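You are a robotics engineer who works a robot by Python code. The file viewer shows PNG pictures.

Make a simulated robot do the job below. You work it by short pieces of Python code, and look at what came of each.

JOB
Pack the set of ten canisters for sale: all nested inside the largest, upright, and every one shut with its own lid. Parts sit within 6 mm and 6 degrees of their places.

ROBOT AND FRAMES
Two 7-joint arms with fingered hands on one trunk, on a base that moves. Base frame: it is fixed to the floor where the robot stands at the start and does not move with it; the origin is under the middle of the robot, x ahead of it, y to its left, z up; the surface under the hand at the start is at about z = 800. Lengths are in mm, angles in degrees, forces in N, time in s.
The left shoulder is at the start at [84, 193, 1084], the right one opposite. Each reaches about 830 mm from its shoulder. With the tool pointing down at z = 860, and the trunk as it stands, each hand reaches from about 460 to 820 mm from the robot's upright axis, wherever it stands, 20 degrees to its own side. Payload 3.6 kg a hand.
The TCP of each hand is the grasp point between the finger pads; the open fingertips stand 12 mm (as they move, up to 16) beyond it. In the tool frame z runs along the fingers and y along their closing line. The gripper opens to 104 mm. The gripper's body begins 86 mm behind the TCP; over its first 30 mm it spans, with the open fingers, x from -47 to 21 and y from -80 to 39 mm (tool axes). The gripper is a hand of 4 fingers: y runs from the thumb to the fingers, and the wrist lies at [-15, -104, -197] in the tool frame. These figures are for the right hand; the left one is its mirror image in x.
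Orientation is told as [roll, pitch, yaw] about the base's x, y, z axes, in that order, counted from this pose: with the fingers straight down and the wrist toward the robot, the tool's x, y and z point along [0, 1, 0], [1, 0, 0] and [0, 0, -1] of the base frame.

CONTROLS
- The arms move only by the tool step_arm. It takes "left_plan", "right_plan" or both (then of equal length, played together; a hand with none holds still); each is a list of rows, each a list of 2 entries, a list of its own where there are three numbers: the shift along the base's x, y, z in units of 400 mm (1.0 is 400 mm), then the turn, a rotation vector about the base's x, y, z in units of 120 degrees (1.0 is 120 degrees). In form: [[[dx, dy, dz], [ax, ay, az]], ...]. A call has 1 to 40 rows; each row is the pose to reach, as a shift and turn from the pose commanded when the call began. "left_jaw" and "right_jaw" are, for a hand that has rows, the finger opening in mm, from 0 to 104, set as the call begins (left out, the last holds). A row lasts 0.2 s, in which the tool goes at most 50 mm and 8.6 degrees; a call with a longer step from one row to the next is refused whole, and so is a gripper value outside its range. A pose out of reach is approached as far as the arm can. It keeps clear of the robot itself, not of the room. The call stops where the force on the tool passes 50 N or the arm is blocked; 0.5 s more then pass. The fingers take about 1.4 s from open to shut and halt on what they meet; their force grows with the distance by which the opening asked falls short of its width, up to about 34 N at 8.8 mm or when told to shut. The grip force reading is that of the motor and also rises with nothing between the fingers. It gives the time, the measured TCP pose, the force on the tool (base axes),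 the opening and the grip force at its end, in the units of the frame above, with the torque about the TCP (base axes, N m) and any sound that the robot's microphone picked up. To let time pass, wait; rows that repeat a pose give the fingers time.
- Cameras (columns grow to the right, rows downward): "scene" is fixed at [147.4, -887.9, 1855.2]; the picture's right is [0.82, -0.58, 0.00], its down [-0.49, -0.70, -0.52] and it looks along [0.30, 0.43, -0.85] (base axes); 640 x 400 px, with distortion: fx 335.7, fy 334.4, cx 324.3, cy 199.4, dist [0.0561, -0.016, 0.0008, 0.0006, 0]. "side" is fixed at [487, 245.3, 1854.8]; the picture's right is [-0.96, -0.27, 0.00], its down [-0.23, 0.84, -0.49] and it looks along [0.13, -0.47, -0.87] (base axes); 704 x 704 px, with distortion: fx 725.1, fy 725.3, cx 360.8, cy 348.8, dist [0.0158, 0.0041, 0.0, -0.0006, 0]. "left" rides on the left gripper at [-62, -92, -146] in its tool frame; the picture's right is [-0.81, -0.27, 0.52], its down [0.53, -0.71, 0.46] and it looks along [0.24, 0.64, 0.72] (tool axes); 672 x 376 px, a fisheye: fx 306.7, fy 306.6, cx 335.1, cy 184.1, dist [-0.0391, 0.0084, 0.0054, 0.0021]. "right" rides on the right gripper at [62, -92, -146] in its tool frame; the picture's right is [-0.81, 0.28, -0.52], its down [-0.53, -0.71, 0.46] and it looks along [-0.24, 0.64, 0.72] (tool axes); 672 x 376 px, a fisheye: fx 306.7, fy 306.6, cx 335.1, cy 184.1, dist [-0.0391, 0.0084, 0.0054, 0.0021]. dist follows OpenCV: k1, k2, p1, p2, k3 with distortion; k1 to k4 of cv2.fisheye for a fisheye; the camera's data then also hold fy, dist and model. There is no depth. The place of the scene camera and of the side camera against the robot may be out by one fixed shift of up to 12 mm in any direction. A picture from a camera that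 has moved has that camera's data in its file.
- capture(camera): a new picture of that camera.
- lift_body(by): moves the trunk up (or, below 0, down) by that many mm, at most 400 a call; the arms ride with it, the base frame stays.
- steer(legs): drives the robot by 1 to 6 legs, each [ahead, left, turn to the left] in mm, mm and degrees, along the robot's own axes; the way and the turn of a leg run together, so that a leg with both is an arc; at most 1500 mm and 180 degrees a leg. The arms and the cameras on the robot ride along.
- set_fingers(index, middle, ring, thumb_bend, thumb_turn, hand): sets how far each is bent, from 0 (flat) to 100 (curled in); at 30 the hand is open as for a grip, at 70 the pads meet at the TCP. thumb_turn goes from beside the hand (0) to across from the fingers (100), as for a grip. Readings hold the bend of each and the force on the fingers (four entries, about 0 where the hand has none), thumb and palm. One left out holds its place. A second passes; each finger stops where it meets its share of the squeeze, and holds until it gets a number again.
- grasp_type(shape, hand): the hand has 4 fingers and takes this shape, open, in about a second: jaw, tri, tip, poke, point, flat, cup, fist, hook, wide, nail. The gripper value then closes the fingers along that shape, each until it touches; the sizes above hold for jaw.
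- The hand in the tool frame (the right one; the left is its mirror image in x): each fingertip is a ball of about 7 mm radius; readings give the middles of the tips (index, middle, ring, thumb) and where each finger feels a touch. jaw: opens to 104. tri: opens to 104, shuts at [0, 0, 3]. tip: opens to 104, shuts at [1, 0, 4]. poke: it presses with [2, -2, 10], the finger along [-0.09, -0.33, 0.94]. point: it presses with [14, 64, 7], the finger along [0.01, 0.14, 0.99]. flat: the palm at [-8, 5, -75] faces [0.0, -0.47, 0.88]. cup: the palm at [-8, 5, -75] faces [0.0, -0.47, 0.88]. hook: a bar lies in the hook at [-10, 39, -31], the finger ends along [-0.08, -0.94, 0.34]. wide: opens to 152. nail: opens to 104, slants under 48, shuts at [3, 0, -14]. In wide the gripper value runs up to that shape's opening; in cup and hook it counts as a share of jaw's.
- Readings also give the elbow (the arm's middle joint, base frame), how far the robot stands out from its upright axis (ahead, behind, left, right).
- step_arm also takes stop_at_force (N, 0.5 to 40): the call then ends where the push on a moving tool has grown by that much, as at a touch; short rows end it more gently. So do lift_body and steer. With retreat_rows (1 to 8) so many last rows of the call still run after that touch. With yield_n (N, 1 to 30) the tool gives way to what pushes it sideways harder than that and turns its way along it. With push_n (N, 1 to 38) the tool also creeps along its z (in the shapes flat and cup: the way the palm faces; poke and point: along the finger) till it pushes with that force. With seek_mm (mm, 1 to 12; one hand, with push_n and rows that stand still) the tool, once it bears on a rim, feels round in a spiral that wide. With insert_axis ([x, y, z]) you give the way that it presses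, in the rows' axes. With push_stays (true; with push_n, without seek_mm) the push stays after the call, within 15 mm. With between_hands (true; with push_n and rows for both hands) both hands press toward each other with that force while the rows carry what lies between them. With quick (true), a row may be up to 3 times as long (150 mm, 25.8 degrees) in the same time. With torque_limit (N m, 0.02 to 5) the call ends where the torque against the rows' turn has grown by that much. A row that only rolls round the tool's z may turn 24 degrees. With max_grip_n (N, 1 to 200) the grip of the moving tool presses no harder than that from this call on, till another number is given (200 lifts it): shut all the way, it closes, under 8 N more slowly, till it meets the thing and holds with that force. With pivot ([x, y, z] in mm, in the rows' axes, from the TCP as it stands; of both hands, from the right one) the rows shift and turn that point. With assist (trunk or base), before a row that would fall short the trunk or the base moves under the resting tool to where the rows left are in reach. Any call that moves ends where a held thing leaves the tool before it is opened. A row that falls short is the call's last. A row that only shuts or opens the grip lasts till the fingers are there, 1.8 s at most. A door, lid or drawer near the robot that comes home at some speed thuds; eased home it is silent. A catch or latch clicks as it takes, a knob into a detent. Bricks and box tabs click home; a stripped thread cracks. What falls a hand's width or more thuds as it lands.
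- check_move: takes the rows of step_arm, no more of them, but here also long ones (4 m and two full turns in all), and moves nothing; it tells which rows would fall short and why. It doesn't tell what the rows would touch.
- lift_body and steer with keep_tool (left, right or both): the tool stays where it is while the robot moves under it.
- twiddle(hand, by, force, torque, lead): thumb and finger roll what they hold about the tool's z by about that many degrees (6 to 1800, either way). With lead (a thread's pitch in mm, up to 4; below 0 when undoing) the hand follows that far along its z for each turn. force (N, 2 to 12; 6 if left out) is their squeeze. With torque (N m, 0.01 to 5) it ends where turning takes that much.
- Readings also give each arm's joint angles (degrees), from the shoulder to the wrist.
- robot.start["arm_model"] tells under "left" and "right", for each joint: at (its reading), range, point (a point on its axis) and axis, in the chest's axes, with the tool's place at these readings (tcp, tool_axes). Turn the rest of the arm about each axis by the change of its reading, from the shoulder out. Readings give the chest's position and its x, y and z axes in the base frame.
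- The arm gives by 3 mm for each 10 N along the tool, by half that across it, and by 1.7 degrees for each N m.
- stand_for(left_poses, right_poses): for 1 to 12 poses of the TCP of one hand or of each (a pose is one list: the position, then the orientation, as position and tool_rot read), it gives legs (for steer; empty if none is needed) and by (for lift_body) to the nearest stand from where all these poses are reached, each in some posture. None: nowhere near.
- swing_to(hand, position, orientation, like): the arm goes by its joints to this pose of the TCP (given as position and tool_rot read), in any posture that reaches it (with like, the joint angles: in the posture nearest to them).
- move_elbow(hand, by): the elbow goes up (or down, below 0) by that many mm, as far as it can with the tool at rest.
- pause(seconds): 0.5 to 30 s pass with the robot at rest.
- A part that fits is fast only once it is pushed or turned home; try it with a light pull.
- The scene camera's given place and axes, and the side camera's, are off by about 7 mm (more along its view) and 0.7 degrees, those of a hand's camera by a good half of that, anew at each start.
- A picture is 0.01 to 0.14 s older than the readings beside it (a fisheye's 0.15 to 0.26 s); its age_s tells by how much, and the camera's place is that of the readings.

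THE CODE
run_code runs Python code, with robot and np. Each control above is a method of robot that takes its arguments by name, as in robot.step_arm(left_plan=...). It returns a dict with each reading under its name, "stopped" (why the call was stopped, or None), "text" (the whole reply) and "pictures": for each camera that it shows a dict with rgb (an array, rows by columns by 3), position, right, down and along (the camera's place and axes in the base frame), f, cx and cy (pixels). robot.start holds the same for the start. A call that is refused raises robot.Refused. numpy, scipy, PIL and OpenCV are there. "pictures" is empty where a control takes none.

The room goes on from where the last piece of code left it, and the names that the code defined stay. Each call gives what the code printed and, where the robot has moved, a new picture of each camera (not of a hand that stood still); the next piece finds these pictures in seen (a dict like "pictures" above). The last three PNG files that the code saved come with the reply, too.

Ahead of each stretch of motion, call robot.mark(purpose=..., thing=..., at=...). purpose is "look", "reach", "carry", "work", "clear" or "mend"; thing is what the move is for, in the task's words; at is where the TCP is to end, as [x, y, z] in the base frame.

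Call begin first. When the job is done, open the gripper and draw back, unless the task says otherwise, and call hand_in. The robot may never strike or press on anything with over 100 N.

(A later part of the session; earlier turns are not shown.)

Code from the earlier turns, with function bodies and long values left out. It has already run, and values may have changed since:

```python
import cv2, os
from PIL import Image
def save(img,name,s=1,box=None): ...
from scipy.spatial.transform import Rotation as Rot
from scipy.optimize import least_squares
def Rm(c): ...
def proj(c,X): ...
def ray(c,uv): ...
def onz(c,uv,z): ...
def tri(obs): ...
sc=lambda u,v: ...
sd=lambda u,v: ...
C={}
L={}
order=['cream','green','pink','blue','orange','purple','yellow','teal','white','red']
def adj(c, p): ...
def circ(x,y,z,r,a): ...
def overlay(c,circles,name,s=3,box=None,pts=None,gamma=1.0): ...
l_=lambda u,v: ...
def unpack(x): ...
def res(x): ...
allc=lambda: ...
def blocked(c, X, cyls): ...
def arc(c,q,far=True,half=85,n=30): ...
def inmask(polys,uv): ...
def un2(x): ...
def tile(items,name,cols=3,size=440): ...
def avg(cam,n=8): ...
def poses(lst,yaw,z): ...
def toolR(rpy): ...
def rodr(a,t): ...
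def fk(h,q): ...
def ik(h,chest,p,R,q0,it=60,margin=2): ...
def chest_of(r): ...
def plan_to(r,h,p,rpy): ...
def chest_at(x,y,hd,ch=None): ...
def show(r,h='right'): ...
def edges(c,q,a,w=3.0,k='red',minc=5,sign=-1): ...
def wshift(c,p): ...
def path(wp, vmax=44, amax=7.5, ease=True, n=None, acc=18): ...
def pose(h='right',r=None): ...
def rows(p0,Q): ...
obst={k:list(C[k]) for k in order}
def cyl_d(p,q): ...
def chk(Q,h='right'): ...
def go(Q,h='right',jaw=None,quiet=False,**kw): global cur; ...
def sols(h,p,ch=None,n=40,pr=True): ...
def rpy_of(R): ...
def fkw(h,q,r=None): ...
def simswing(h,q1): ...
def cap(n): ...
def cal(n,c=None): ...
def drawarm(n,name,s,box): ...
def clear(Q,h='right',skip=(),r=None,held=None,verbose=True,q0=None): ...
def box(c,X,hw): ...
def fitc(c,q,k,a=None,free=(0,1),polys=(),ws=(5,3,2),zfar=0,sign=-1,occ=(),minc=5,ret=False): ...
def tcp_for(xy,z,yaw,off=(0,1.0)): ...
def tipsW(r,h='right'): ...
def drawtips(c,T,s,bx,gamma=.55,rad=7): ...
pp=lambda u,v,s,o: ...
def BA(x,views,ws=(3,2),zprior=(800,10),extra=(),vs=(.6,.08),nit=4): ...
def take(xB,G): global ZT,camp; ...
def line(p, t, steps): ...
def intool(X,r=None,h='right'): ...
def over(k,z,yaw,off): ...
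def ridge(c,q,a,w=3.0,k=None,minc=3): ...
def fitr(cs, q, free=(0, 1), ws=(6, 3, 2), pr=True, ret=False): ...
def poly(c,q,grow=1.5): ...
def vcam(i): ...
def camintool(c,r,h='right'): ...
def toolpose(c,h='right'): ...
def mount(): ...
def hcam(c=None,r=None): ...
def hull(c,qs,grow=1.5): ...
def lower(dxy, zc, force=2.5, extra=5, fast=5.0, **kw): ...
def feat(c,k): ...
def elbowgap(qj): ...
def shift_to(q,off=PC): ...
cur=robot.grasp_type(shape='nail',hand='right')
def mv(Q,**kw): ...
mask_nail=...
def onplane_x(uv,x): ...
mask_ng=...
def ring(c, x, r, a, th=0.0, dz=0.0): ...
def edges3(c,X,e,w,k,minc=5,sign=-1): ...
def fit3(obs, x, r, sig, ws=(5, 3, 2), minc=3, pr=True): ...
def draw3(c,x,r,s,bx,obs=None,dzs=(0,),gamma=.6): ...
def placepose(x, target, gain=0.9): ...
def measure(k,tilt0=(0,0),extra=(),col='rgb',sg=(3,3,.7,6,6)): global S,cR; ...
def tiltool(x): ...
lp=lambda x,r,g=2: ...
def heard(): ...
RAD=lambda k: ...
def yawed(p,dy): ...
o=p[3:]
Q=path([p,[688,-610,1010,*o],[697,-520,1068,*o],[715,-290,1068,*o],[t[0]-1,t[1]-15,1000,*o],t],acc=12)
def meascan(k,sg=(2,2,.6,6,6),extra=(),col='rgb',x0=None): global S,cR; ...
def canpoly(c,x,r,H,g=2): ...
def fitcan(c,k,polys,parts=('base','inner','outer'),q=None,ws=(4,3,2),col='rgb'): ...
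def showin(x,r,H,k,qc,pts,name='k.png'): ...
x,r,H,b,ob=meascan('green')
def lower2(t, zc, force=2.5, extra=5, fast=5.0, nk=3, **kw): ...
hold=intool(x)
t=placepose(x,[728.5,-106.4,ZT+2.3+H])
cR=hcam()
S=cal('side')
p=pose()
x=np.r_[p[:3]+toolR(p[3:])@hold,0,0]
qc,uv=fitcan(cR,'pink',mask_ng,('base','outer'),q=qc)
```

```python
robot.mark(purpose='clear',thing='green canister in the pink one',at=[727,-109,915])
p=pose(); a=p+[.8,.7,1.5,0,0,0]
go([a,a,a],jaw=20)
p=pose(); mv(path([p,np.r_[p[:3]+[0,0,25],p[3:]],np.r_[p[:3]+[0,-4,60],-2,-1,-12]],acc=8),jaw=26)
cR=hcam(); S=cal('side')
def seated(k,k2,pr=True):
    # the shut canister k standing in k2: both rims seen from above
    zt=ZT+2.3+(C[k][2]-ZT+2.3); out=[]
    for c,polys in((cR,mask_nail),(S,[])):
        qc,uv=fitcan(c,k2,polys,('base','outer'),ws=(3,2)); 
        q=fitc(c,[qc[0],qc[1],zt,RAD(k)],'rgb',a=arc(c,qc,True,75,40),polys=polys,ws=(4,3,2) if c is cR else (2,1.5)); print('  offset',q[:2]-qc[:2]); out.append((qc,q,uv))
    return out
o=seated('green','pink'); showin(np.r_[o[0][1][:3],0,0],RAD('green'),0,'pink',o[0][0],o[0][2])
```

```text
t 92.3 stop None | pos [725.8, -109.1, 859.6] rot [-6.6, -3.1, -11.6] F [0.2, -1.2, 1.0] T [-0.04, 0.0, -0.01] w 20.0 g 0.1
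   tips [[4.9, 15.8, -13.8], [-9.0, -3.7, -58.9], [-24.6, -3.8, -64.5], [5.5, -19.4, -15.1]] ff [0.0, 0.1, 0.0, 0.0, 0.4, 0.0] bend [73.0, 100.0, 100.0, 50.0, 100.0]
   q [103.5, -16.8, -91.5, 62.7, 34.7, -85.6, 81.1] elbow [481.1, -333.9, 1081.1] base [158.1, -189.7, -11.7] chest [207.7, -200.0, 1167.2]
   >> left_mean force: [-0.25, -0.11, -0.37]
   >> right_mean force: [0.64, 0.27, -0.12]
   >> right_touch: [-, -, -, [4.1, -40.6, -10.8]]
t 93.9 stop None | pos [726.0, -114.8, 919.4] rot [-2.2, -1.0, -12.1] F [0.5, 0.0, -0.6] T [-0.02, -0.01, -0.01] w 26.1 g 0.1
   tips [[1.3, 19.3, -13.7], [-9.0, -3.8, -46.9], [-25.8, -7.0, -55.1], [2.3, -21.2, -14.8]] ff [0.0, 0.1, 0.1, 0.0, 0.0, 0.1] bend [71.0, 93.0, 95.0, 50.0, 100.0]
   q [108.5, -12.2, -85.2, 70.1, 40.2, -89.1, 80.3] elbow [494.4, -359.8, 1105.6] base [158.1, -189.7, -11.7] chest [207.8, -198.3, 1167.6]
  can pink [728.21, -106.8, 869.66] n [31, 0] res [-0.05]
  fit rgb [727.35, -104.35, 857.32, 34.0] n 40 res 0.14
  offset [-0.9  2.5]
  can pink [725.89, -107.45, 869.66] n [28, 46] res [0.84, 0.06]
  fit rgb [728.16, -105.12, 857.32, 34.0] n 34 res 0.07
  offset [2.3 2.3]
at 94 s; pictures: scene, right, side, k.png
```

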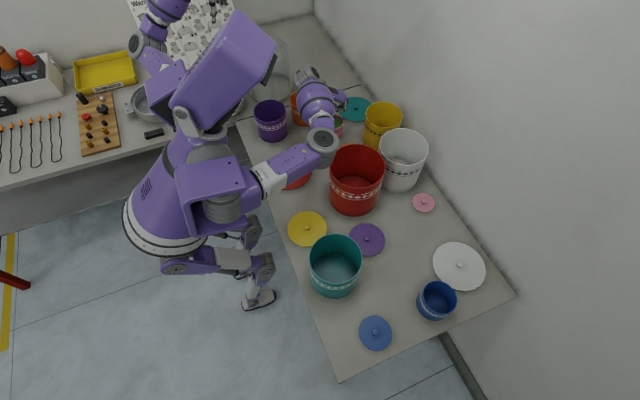

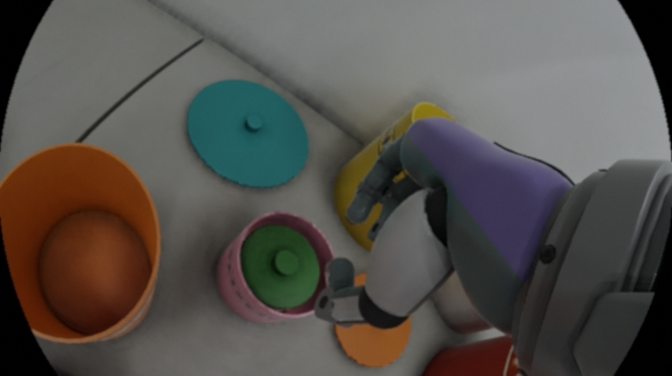

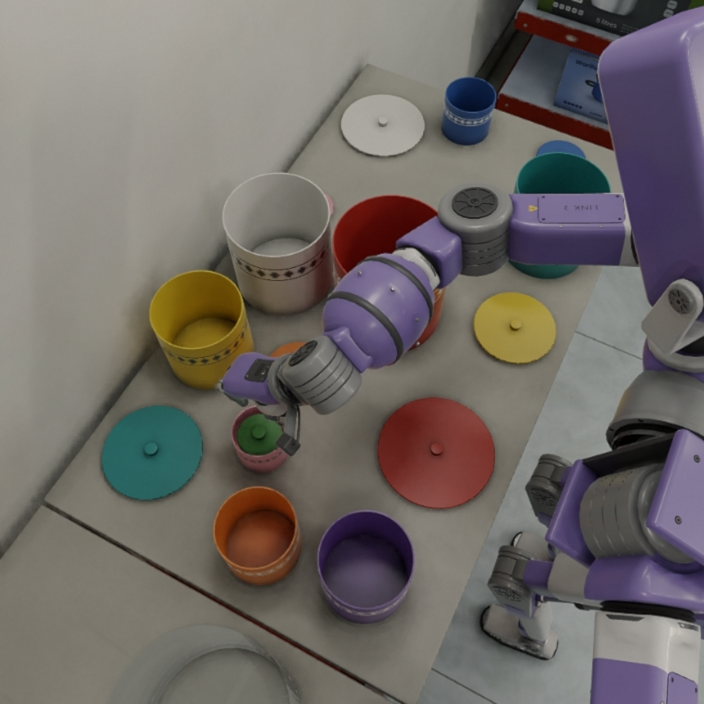

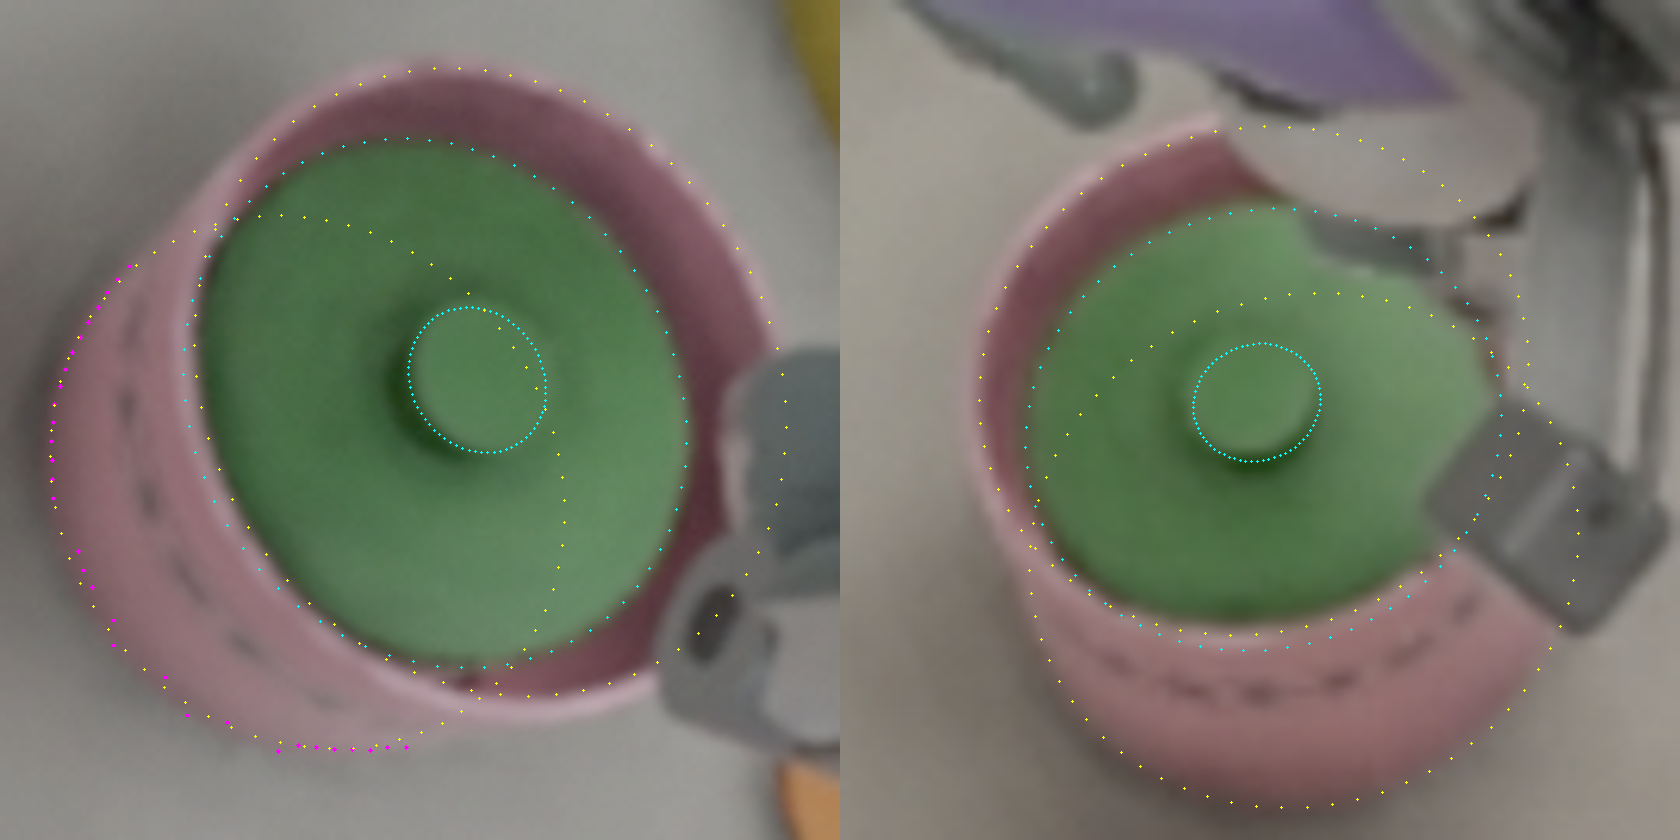

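```python
C['pink'][:2]=[728.2,-106.8]; obst['pink']=list(C['pink'])
OFF={'cream':np.array([-.5,-.4]),'green':np.array([-.7,2.3])}
HS=[([2,0,-20],14),([2,30,-30],14),([2,45,-48],14),([2,-38,-26],11),([-12,20,-70],32),([0,-35,-60],22),([-12,5,-95],36),([-12,-35,-110],38),([-15,-71,-153],42),([-15,-104,-197],52),([62,-95,-152],20),([35,-88,-155],18)]
PN=np.array([2.2,0.0])
p=pose()
for yaw in(10,20):
    t=tcp_for(L['pink'],835,yaw,PN)
    Q=path([p,[722,-170,1005,0,0,-8],[722,-300,1028,0,0,0],[745,-500,1025,0,0,yaw],[t[0]-6,t[1]-4,930,0,0,yaw],t],acc=16)
    clear(Q); chk(np.vstack([Q,[t-[0,0,38,0,0,0]]])); clear(np.vstack([Q,[t-[0,0,35,0,0,0]]]))
```

```text
rows 18 ikerr 0.2 {'hand': (45, 'red', 17), 'fore': (41, 'teal', 17), 'upper': (73, 'teal', 17)} q [ 96.  33. -66.  49.  75. -50. -12.] elbow [ 410. -587. 1063.]
check: every row is in reach
rows 19 ikerr 0.2 {'hand': (45, 'red', 18), 'fore': (27, 'teal', 18), 'upper': (62, 'teal', 18)} q [ 94.  30. -65.  43.  77. -46. -16.] elbow [ 414. -575. 1049.]
rows 18 ikerr 0.2 {'hand': (46, 'white', 12), 'fore': (43, 'teal', 17), 'upper': (75, 'teal', 17)} q [ 97.  30. -63.  40.  84. -53. -32.] elbow [ 421. -575. 1066.]
check: every row is in reach
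rows 19 ikerr 0.2 {'hand': (46, 'white', 12), 'fore': (31, 'teal', 18), 'upper': (66, 'teal', 18)} q [ 95.  26. -62.  33.  86. -50. -38.] elbow [ 429. -558. 1054.]
at 94 s; pictures: scene, side
```

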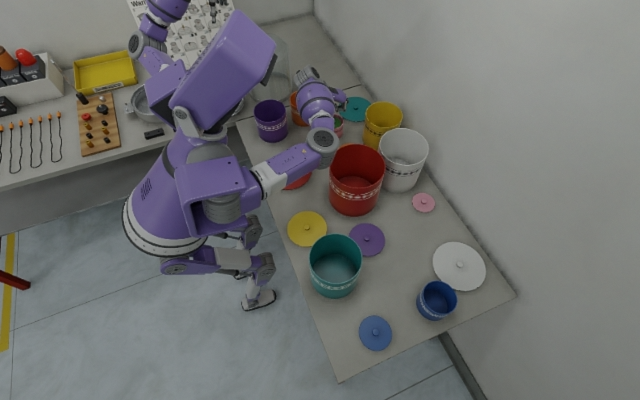

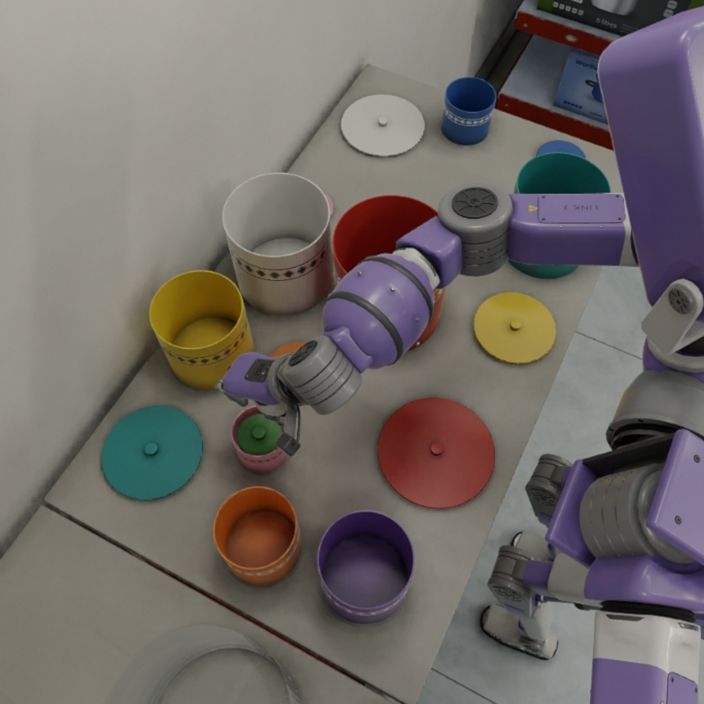

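```python
yaw=10; t=tcp_for(L['pink'],832,yaw,PN)
Q=path([pose(),[722,-170,1005,0,0,-8],[722,-300,1028,0,0,0],[745,-500,1025,0,0,yaw],[t[0]-6,t[1]-4,930,0,0,yaw],t],acc=16)
robot.mark(purpose='reach',thing='pink lid',at=[float(t[0]),float(t[1]),801])
mv(Q)
ZL=808.2
def measlid(k,extra=(),col='rgb'):
    global cR,S
    cR=hcam(); S=cal('side')
    x,ob=fit3([(cR,col,mask_nail+list(extra),None,2,0)],np.r_[L[k][:2],ZL,0,0],RAD(k),[5,5,.01,.01,.01],ws=(6,3,2)); print('  in tool',intool(x),'shift',shift_to(x,PN))
    X=proj(cR,ring(cR,x,RAD(k),np.linspace(0,6.3,20))[0]); lo=np.maximum(X.min(0)-12,0); w=int(max(X.max(0)+12-lo)); 
    Image.fromarray(draw3(cR,x,RAD(k),800/w,(int(lo[0]),int(lo[1]),int(lo[0])+w,int(lo[1])+w),ob[0][2])).save('k.png'); return x
x=measlid('pink'); print(elbowgap(cur['right_joint angles']))
```

```text
t 97.9 stop None | pos [798.0, -573.8, 830.6] rot [0.1, -0.1, 9.9] F [0.1, 0.6, -0.1] T [-0.02, 0.0, 0.0] w 26.1 g 0.0
   tips [[1.3, 19.3, -13.7], [-9.0, -3.8, -46.9], [-25.8, -7.0, -55.1], [2.3, -21.2, -14.8]] ff [0.1, 0.0, 0.0, 0.1, 0.1, 0.0] bend [71.0, 93.0, 95.0, 50.0, 100.0]
   q [96.3, 32.2, -66.5, 48.2, 75.8, -48.7, -11.6] elbow [411.7, -584.8, 1060.2] base [158.1, -189.7, -11.7] chest [207.7, -198.2, 1167.9]
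  fit3 [798.09, -573.16, 808.2, 0.0, 0.0] +- [0.1, 0.1, 0.0, 0.0, 0.0] n [80] res 0.21
  in tool [ 0.6  0.2 22.4] shift [ 0.4 -1.6]
((37, 'teal'), np.float64(991.7283055320052))
at 98 s; pictures: scene, right, side, k.png
```

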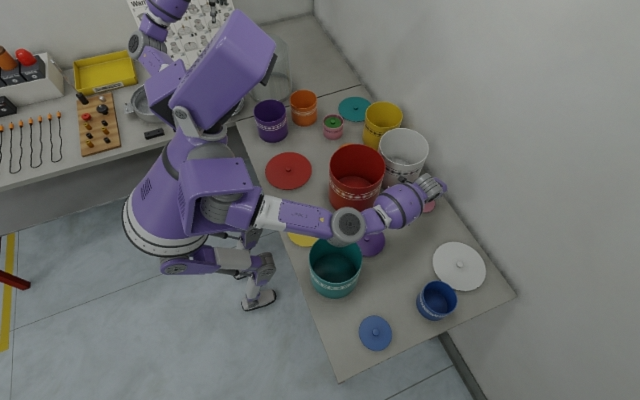

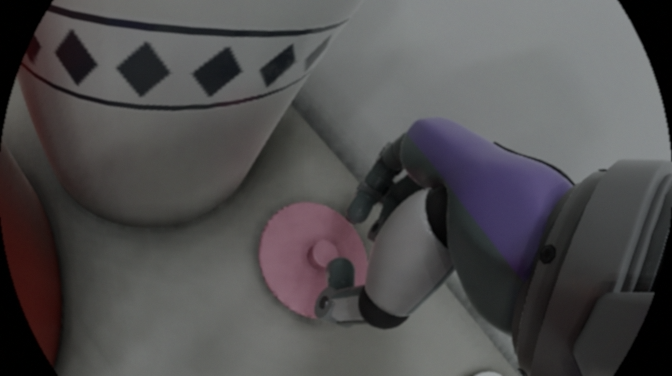

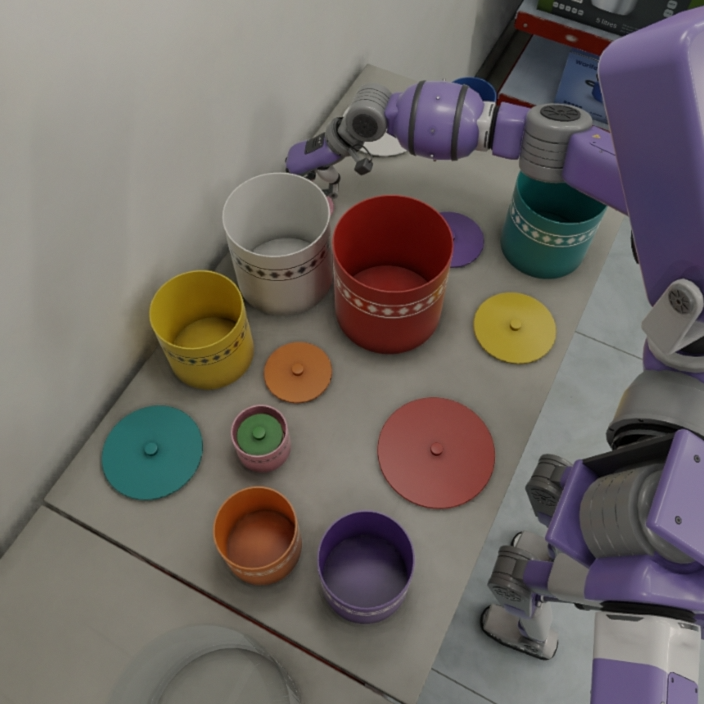

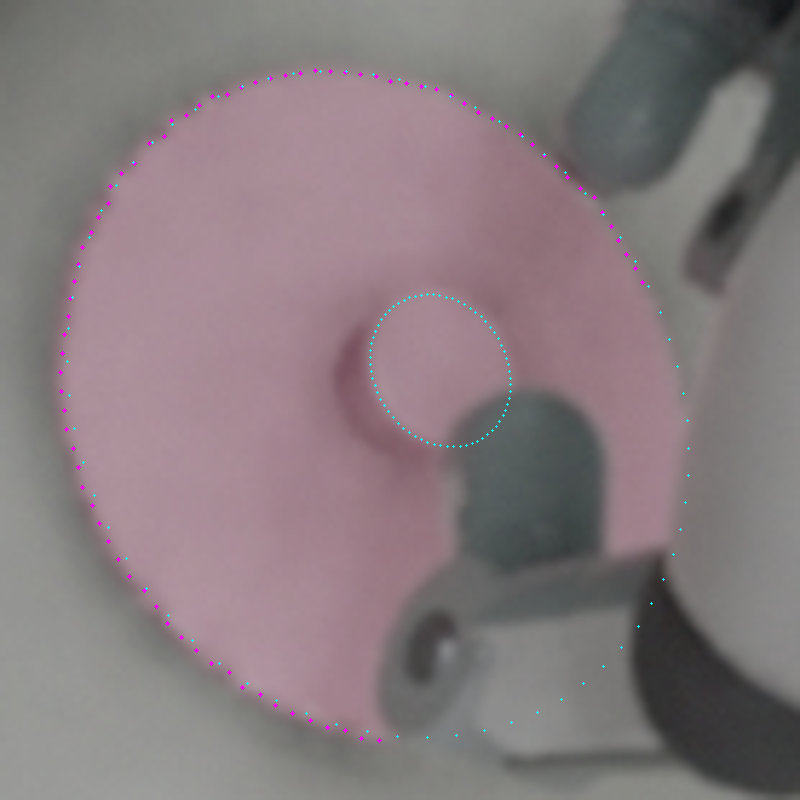

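```python
L['pink'][:2]=x[:2]
lower(shift_to(x,PN),801.5,force=2,extra=6)
x=measlid('pink')
```

```text
t 101.3 stop stopped in row 15 (right hand): the force on the tool changed by as much as was asked; the commanded pose now lies on the row's line, as far along as the tool got | pos [797.9, -575.2, 801.5] rot [0.1, -0.1, 9.8] F [-0.4, 0.2, 0.9] T [0.0, -0.03, 0.03] w 26.1 g 0.0
   tips [[1.3, 19.3, -13.7], [-9.0, -3.8, -46.9], [-25.8, -7.0, -55.1], [2.3, -21.2, -14.8]] ff [0.7, 0.1, 0.0, 0.0, 0.0, 0.0] bend [71.0, 93.0, 95.0, 50.0, 100.0]
   q [94.8, 30.1, -68.0, 43.1, 78.7, -44.9, -15.6] elbow [416.3, -576.3, 1050.9] base [158.1, -189.7, -11.7] chest [207.6, -198.8, 1168.1]
   >> right_touch: [[5.8, 15.8, -7.3], -, -, -]
  fit3 [798.07, -573.35, 808.2, 0.0, -0.0] +- [0.1, 0.1, 0.0, 0.0, 0.0] n [57] res 0.21
  in tool [ 1.8  0.5 -6.7] shift [ 0.6 -0.3]
at 101 s; pictures: scene, right, side, k.png
```

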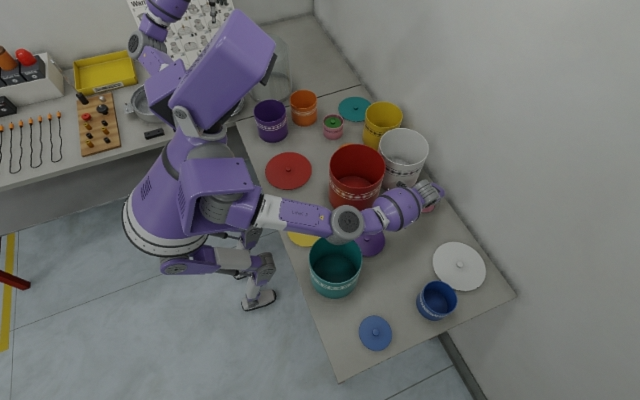

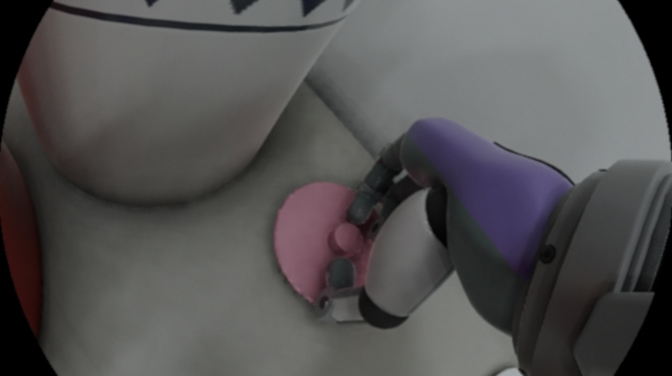

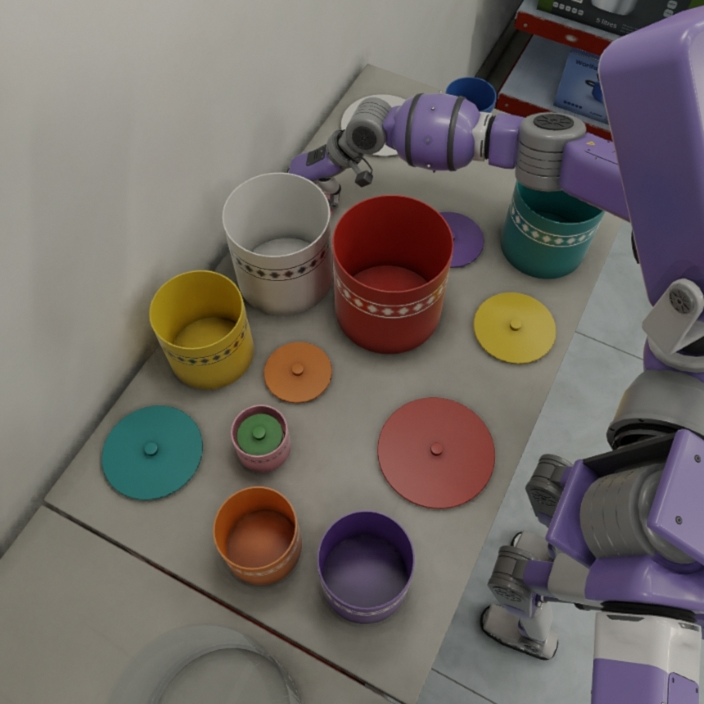

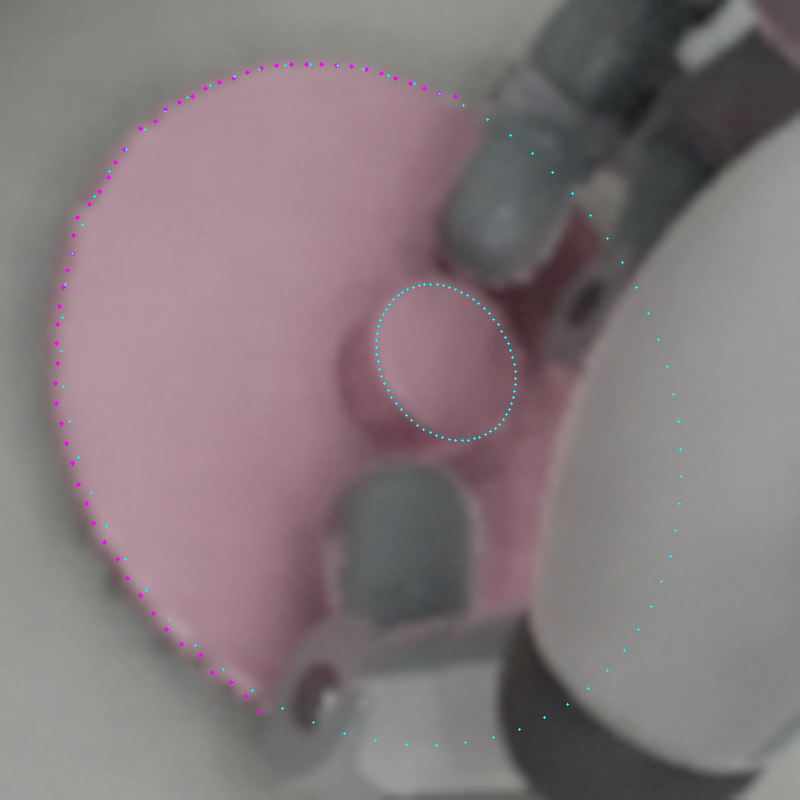

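```python
def grip(n=20):
    p=pose(); go([p]*4,jaw=0,max_grip_n=n,push_n=3); ff=cur['right_finger forces']
    if min(ff[0],ff[4])<0.55*n or not 9<cur['right_width']<17: raise RuntimeError('grip doubtful')
grip(20)
hold=np.array([1.8,-.5,-7.0])
x,r,ob=measure('pink')
robot.mark(purpose='carry',thing='pink lid',at=[728,-108,865])
p=pose(); yaw=0; t=tcp_for(C['pink'],C['pink'][2]+4.5-7+38,yaw,hold)
Q=path([p,p+[-1,-1,40,0,0,0],p+[-10,-2,150,0,0,0],[750,-500,1022,0,0,8],[725,-290,1025,0,0,3],[t[0],t[1]-18,965,0,0,yaw],t],acc=12)
clear(Q,held=(41,0)); chk(Q); clear(np.vstack([Q,[t-[0,0,40,0,0,0]]]),skip=['pink'])
```

```text
t 103.5 stop None | pos [798.9, -576.4, 800.2] rot [-0.1, -0.3, 9.8] F [-0.4, -0.8, 2.6] T [0.06, -0.08, 0.03] w 13.4 g 20.0
   tips [[4.6, 12.8, -14.1], [-8.7, -1.5, -58.0], [-24.4, -5.1, -64.1], [1.1, -15.6, -15.3]] ff [17.8, 0.1, 0.0, 0.0, 17.6, 0.0] bend [74.0, 100.0, 100.0, 50.0, 100.0]
   q [94.6, 29.9, -67.9, 42.8, 78.8, -44.7, -15.9] elbow [415.1, -574.7, 1050.8] base [158.1, -189.7, -11.7] chest [207.4, -198.8, 1168.1]
   >> left_mean force: [0.1, -0.12, 0.15]
   >> right_mean force: [-0.94, -0.48, 3.27]
   >> right_touch: [[5.2, 9.1, -9.7], -, -, [4.4, -10.1, -14.1]]
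  fit3 [798.9, -573.46, 807.23, -0.45, 0.13] +- [0.4, 0.1, 0.6, 0.6, 0.3] n [57] res 0.14
  in tool [ 2.9  0.5 -7. ] tilt [ 0.5 -0.3]
rows 20 ikerr 0.2 {'hand': (42, 'pink', 19), 'fore': (35, 'teal', 0), 'upper': (69, 'teal', 0), 'held': (20, 'white', 5)} q [108.  -8. -87.  73.  43. -78.  72.] elbow [ 493. -382. 1103.]
check: every row is in reach
rows 21 ikerr 0.2 {'fore': (32, 'red', 20), 'upper': (69, 'teal', 0), 'hand': (45, 'red', 0)} q [104.  -8. -90.  71.  40. -75.  73.] elbow [ 489. -379. 1082.]
at 104 s; pictures: scene, right, side
```

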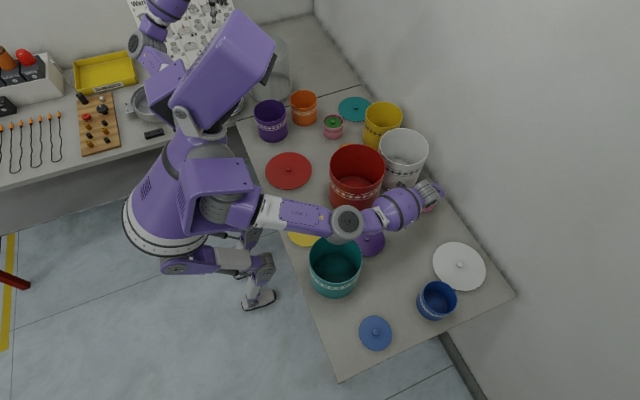

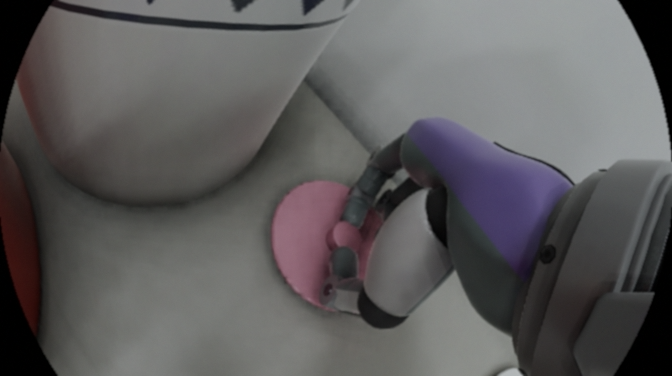

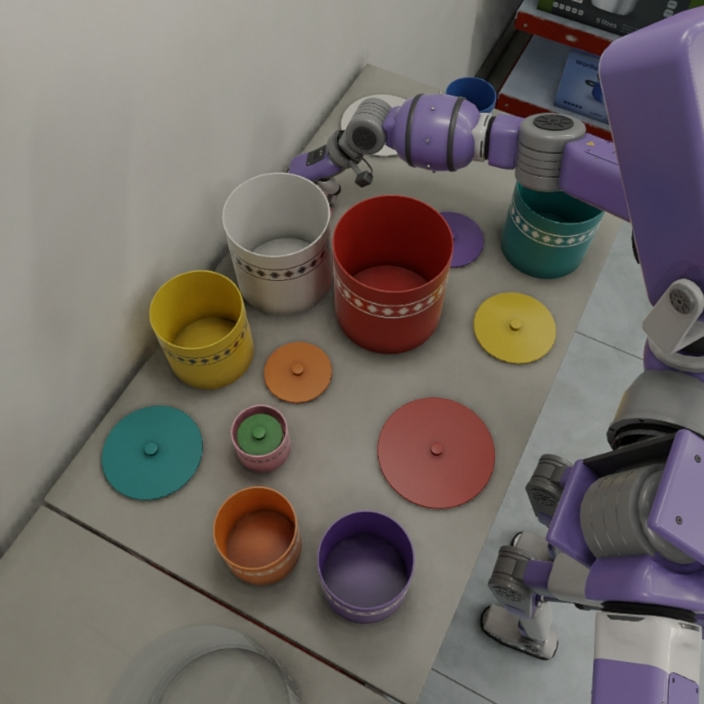

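```python
hold=intool(x); mv(Q)
def hovermeas(k,tilt0=(0,0),parts=('base','inner'),extra=(),col='rgb'):
    x,r,ob=measure(k,tilt0,extra,col)
    qc,uv=fitcan(cR,k,mask_ng+[lp(x,r,3)]+list(extra),parts,col=col); 
    for pt in parts: fitcan(cR,k,mask_ng+[lp(x,r,3)]+list(extra),(pt,),q=qc,ws=(2,),col=col)
    showin(x,r,0,k,qc,np.vstack([uv,ob[0][2]])); print('  lid-can',x[:2]-qc[:2],'height over rim',round(x[2]-qc[2],1)); return x,qc
def measure(k,tilt0=(0,0),extra=(),col='rgb',sg=(3,3,.6,6,6)):
    global cR,S
    r=RAD(k)+.1; cR=hcam(); S=cal('side'); p=pose(); R=toolR(p[3:])
    n=R@Rot.from_rotvec(np.radians([tilt0[0],tilt0[1],0])).apply([0,0,-1.]); x0=np.r_[p[:3]+R@hold,np.degrees(-n[1]),np.degrees(n[0])]
    x,ob=fit3([(cR,col,mask_ng+list(extra),None,2,0)],x0,r,sg,ws=(7,4,3,2)); print('  in tool',intool(x),'tilt',tiltool(x))
    return x,r,ob
x,qc=hovermeas('pink')
```

```text
t 107.9 stop None | pos [730.3, -109.1, 904.3] rot [0.2, 0.3, 0.2] F [1.2, 0.3, 0.2] T [-0.03, -0.01, 0.0] w 12.2 g 8.9
   tips [[3.2, 13.5, -14.0], [-8.7, -1.5, -58.0], [-25.1, -4.5, -66.2], [3.2, -14.5, -14.7]] ff [8.9, 0.1, 0.1, 0.0, 9.9, 0.0] bend [74.0, 100.0, 100.0, 50.0, 100.0]
   q [110.2, -8.2, -89.4, 72.2, 46.4, -76.4, 72.8] elbow [493.1, -381.5, 1110.8] base [158.1, -189.7, -11.7] chest [209.0, -200.2, 1167.0]
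   >> right_touch: [[3.8, 8.7, -13.1], -, -, [3.8, -10.0, -15.1]]
  fit3 [730.12, -104.69, 910.96, 0.5, 1.17] +- [0.4, 0.1, 0.7, 0.6, 0.4] n [58] res 0.17
  in tool [ 4.4 -0.2 -6.6] tilt [0.9 0.3]
  can pink [726.91, -106.36, 869.66] n [34, 29] res [0.18, -0.08]
  can pink [726.98, -106.61, 869.66] n [34] res [0.02]
  can pink [726.98, -106.2, 869.66] n [29] res [0.12]
  lid-can [3.2 1.7] height over rim 41.3
at 108 s; pictures: scene, right, side, k.png
```

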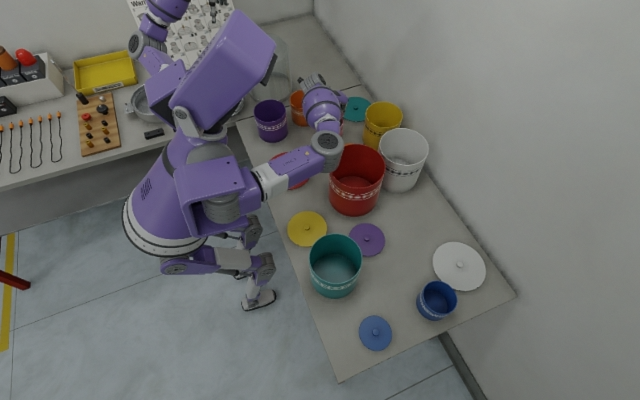

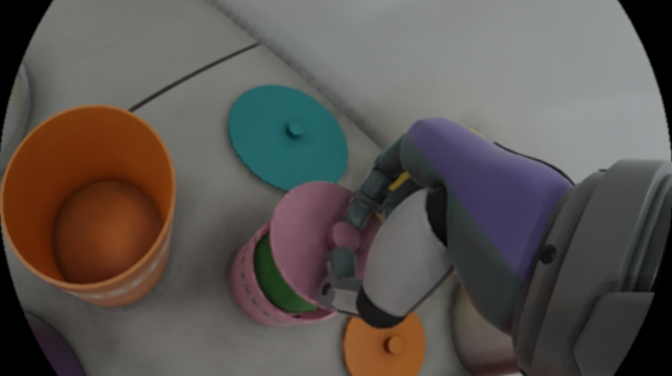

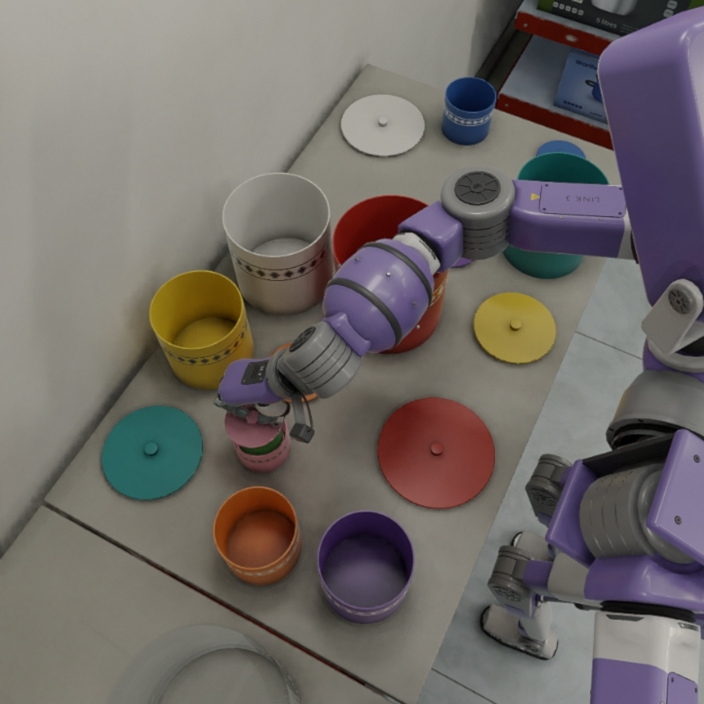

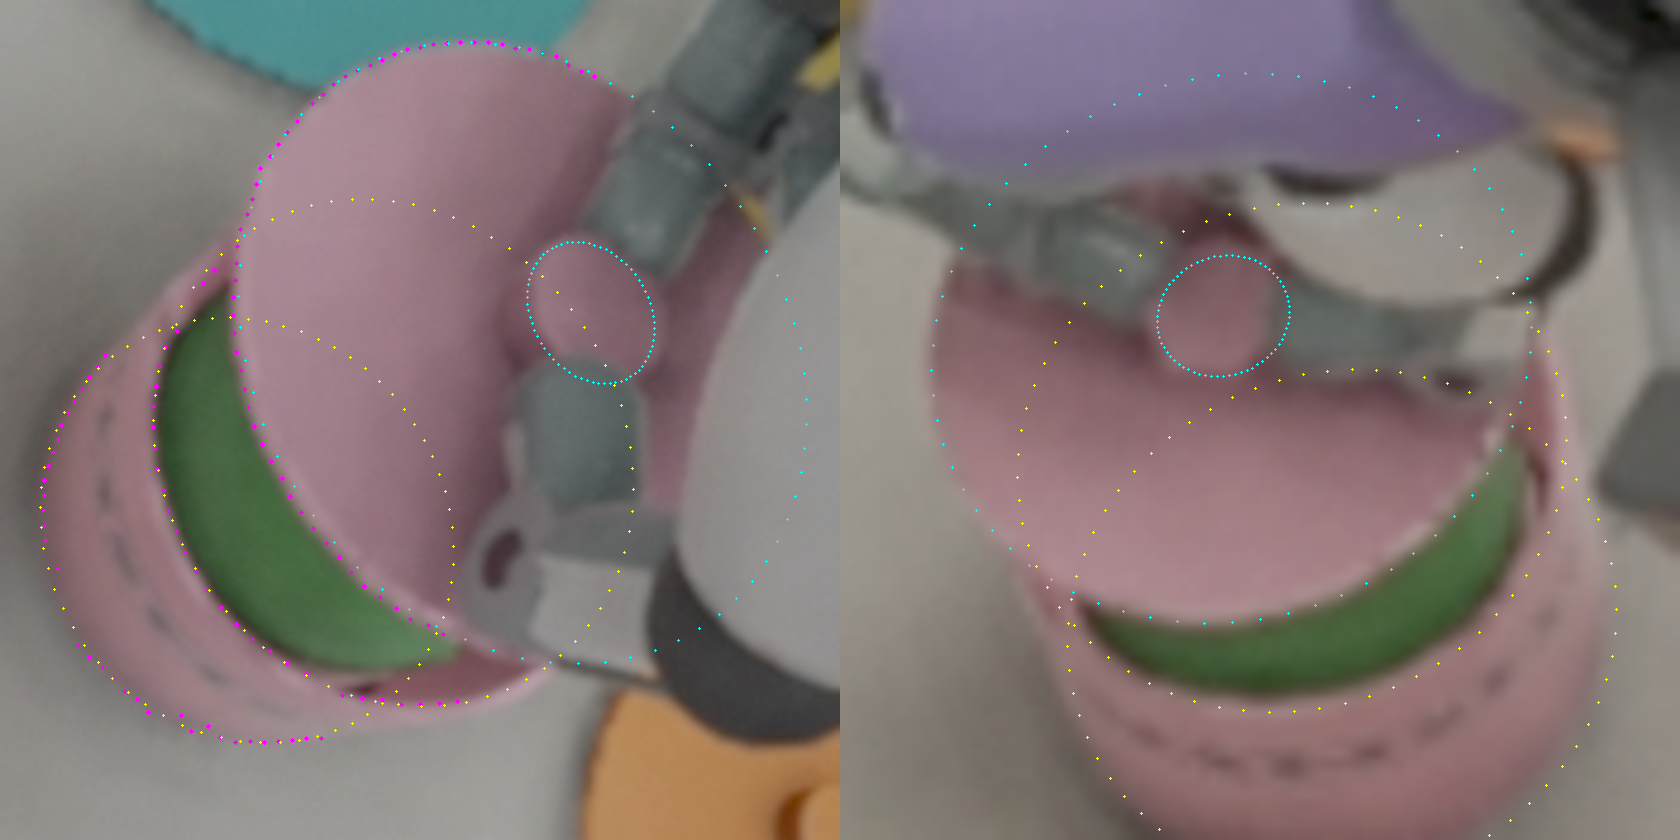

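```python
hold=intool(x); tl=tiltool(x)
t=placepose(x,[qc[0],qc[1],qc[2]+4.5+5],gain=.7); mv(path([pose(),t],acc=7))
x,r,ob=measure('pink',tl,sg=(2,2,.5,1,1))
qc,uv=fitcan(cR,'pink',mask_ng+[lp(x,r,3)],('base',),q=qc); print('lid-can',x[:2]-qc[:2],x[2]-qc[2])
showin(x,r,0,'pink',qc,np.vstack([uv,ob[0][2]]))
```

```text
t 109.0 stop None | pos [725.7, -110.7, 871.7] rot [-0.2, 0.1, 0.3] F [-0.4, -0.3, -0.6] T [0.0, -0.02, 0.03] w 12.2 g 8.8
   tips [[3.2, 13.5, -14.0], [-8.7, -1.5, -58.0], [-25.1, -4.5, -66.2], [3.2, -14.5, -14.7]] ff [8.9, 0.1, 0.1, 0.1, 9.9, 0.0] bend [74.0, 100.0, 100.0, 50.0, 100.0]
   q [106.8, -7.8, -91.5, 72.5, 42.9, -74.7, 74.6] elbow [491.9, -383.5, 1093.2] base [158.1, -189.7, -11.7] chest [209.0, -200.2, 1167.0]
   >> right_touch: [[4.0, 9.1, -12.6], -, -, [3.8, -11.0, -15.4]]
  fit3 [725.68, -106.34, 878.14, 0.37, 1.16] +- [0.3, 0.1, 0.5, 0.5, 0.3] n [58] res 0.14
  in tool [ 4.3 -0.  -6.5] tilt [1.1 0.6]
  can pink [725.93, -107.57, 869.66] n [33] res [0.12]
lid-can [-0.2  1.2] 8.480446095032221
at 109 s; pictures: scene, right, side, k.png
```

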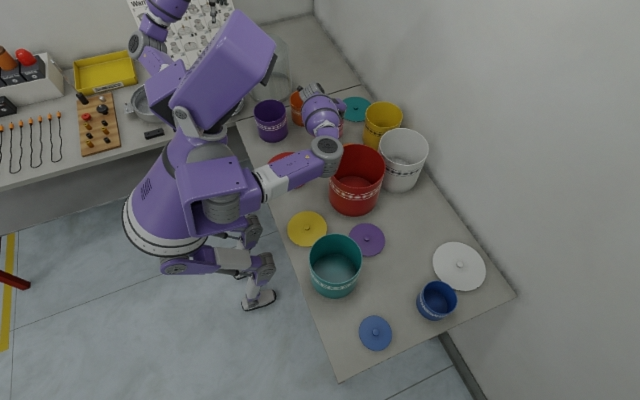

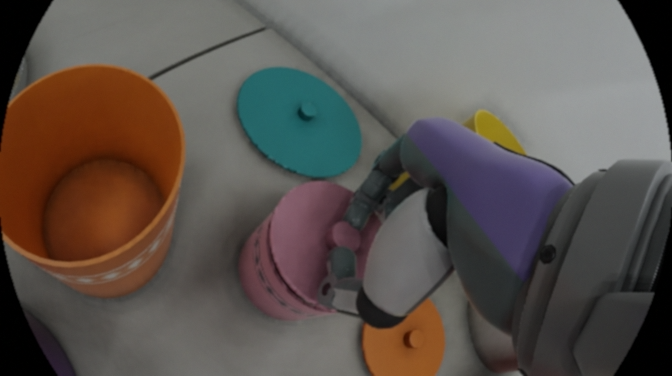

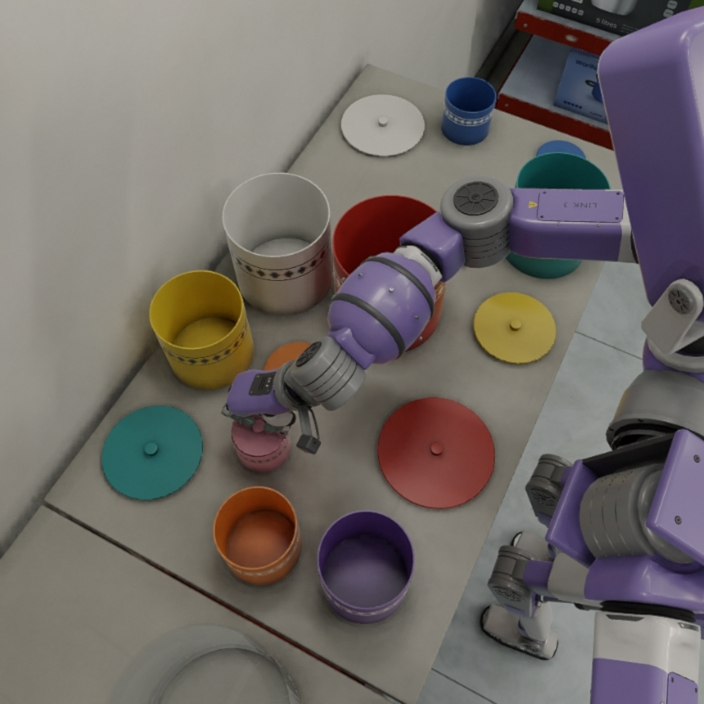

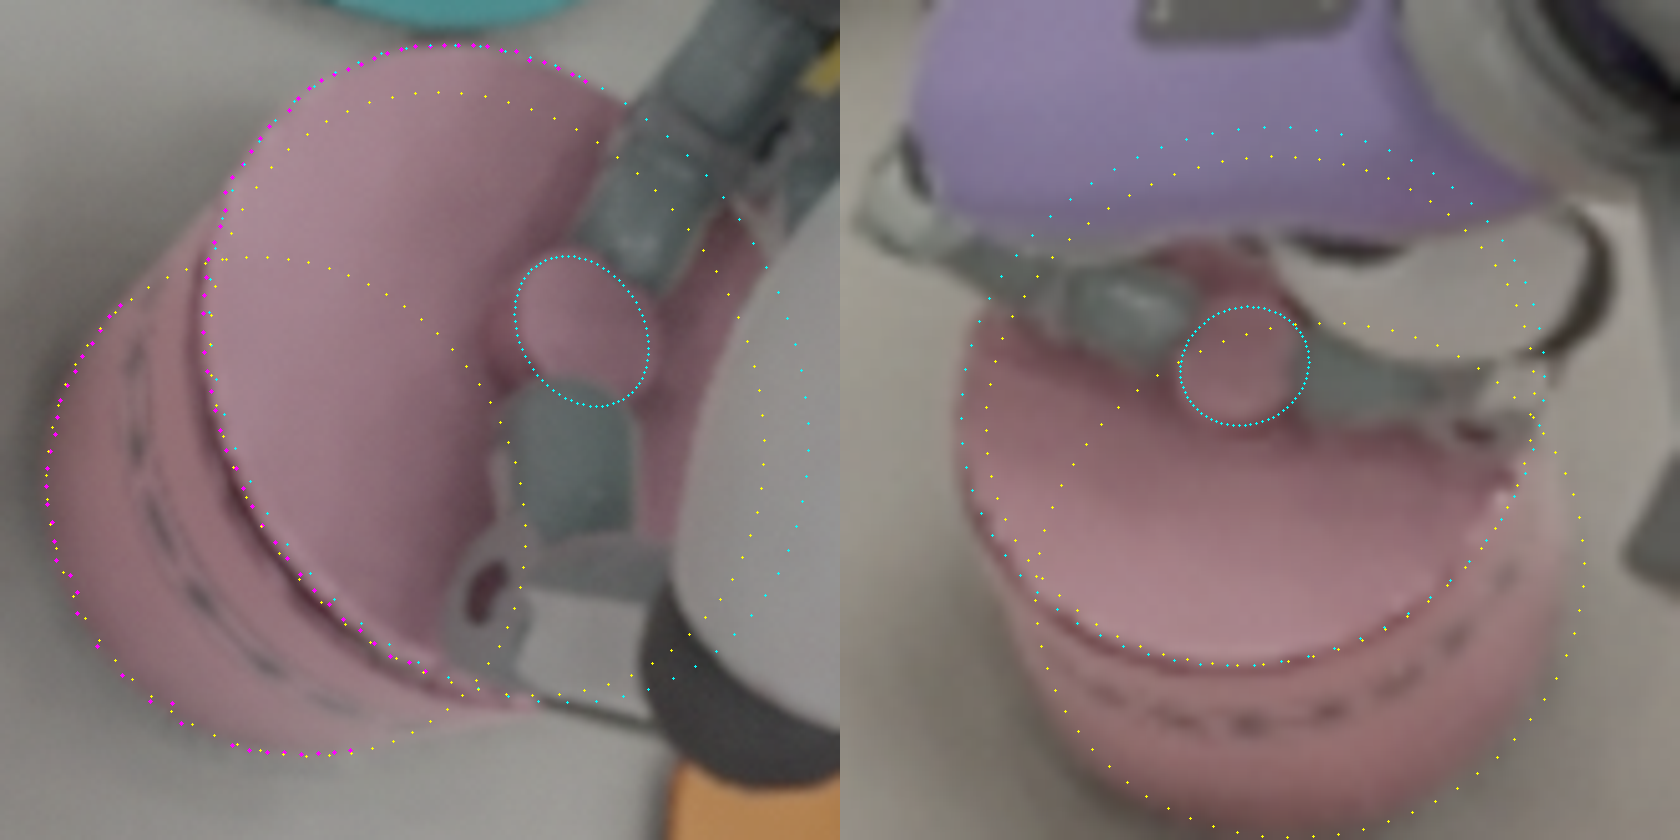

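```python
lower([0.2,-0.9],pose()[2]-6,force=3)
robot.mark(purpose='work',thing='press the pink lid home',at=[726,-111,863])
p=pose(); go([p,p+[0,0,0,0,-1,0],p+[.3,0,0,0,-2,0],p+[.5,0,0,0,-3,0],p+[.5,0,0,0,-3,0]],push_n=15,jaw=0,max_grip_n=20)
x,r,H,b,ob=meascan('pink',sg=(2,2,.6,3,3)); showin(x,r,H,'pink',qc,np.vstack([o[2] for o in ob]))
```

```text
t 110.9 stop stopped in row 7 (right hand): the force on the tool changed by as much as was asked; the commanded pose now lies on the row's line, as far along as the tool got | pos [725.9, -111.8, 867.8] rot [-0.6, -0.4, 0.2] F [-0.5, 0.0, 1.4] T [-0.05, 0.06, 0.01] w 12.3 g 15.2
   tips [[5.6, 13.3, -14.4], [-8.7, -1.5, -58.0], [-25.1, -4.0, -64.6], [2.4, -14.9, -15.1]] ff [13.2, 0.0, 0.0, 0.0, 14.3, 0.0] bend [74.0, 100.0, 100.0, 50.0, 100.0]
   q [106.3, -7.8, -91.9, 72.5, 41.9, -74.6, 75.0] elbow [490.4, -382.7, 1089.1] base [158.1, -189.7, -11.7] chest [208.8, -200.1, 1167.0]
   >> right_touch: [[5.0, 9.5, -11.8], -, -, [4.2, -10.5, -13.8]]
t 112.2 stop None | pos [725.5, -110.4, 865.6] rot [-0.2, -3.0, 0.3] F [-1.9, -0.5, 15.5] T [-0.04, 0.45, 0.04] w 13.3 g 20.6
   tips [[3.6, 14.3, -14.3], [-8.7, -1.5, -58.0], [-25.1, -4.0, -64.6], [0.5, -14.5, -17.4]] ff [20.7, 0.0, 0.1, 0.0, 39.5, 0.1] bend [73.0, 100.0, 100.0, 50.0, 100.0]
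   q [105.7, -7.2, -92.8, 74.4, 38.6, -74.1, 77.3] elbow [490.8, -385.0, 1085.9] base [158.1, -189.7, -11.7] chest [207.4, -199.2, 1167.5]
   >> right_touch: [[3.3, 9.1, -12.4], -, -, [0.3, -13.1, -10.5]]
  fit3 [728.15, -107.4, 869.19, 0.3, 0.52] +- [0.2, 0.1, 0.3, 0.1, 0.1] n [55, 45] res 0.28
  in tool [ 3.   2.9 -3.5] tilt [3.5 0.5] bottom [ 727.5 -107.   800.8]
at 112 s; pictures: scene, right, side, k.png
```

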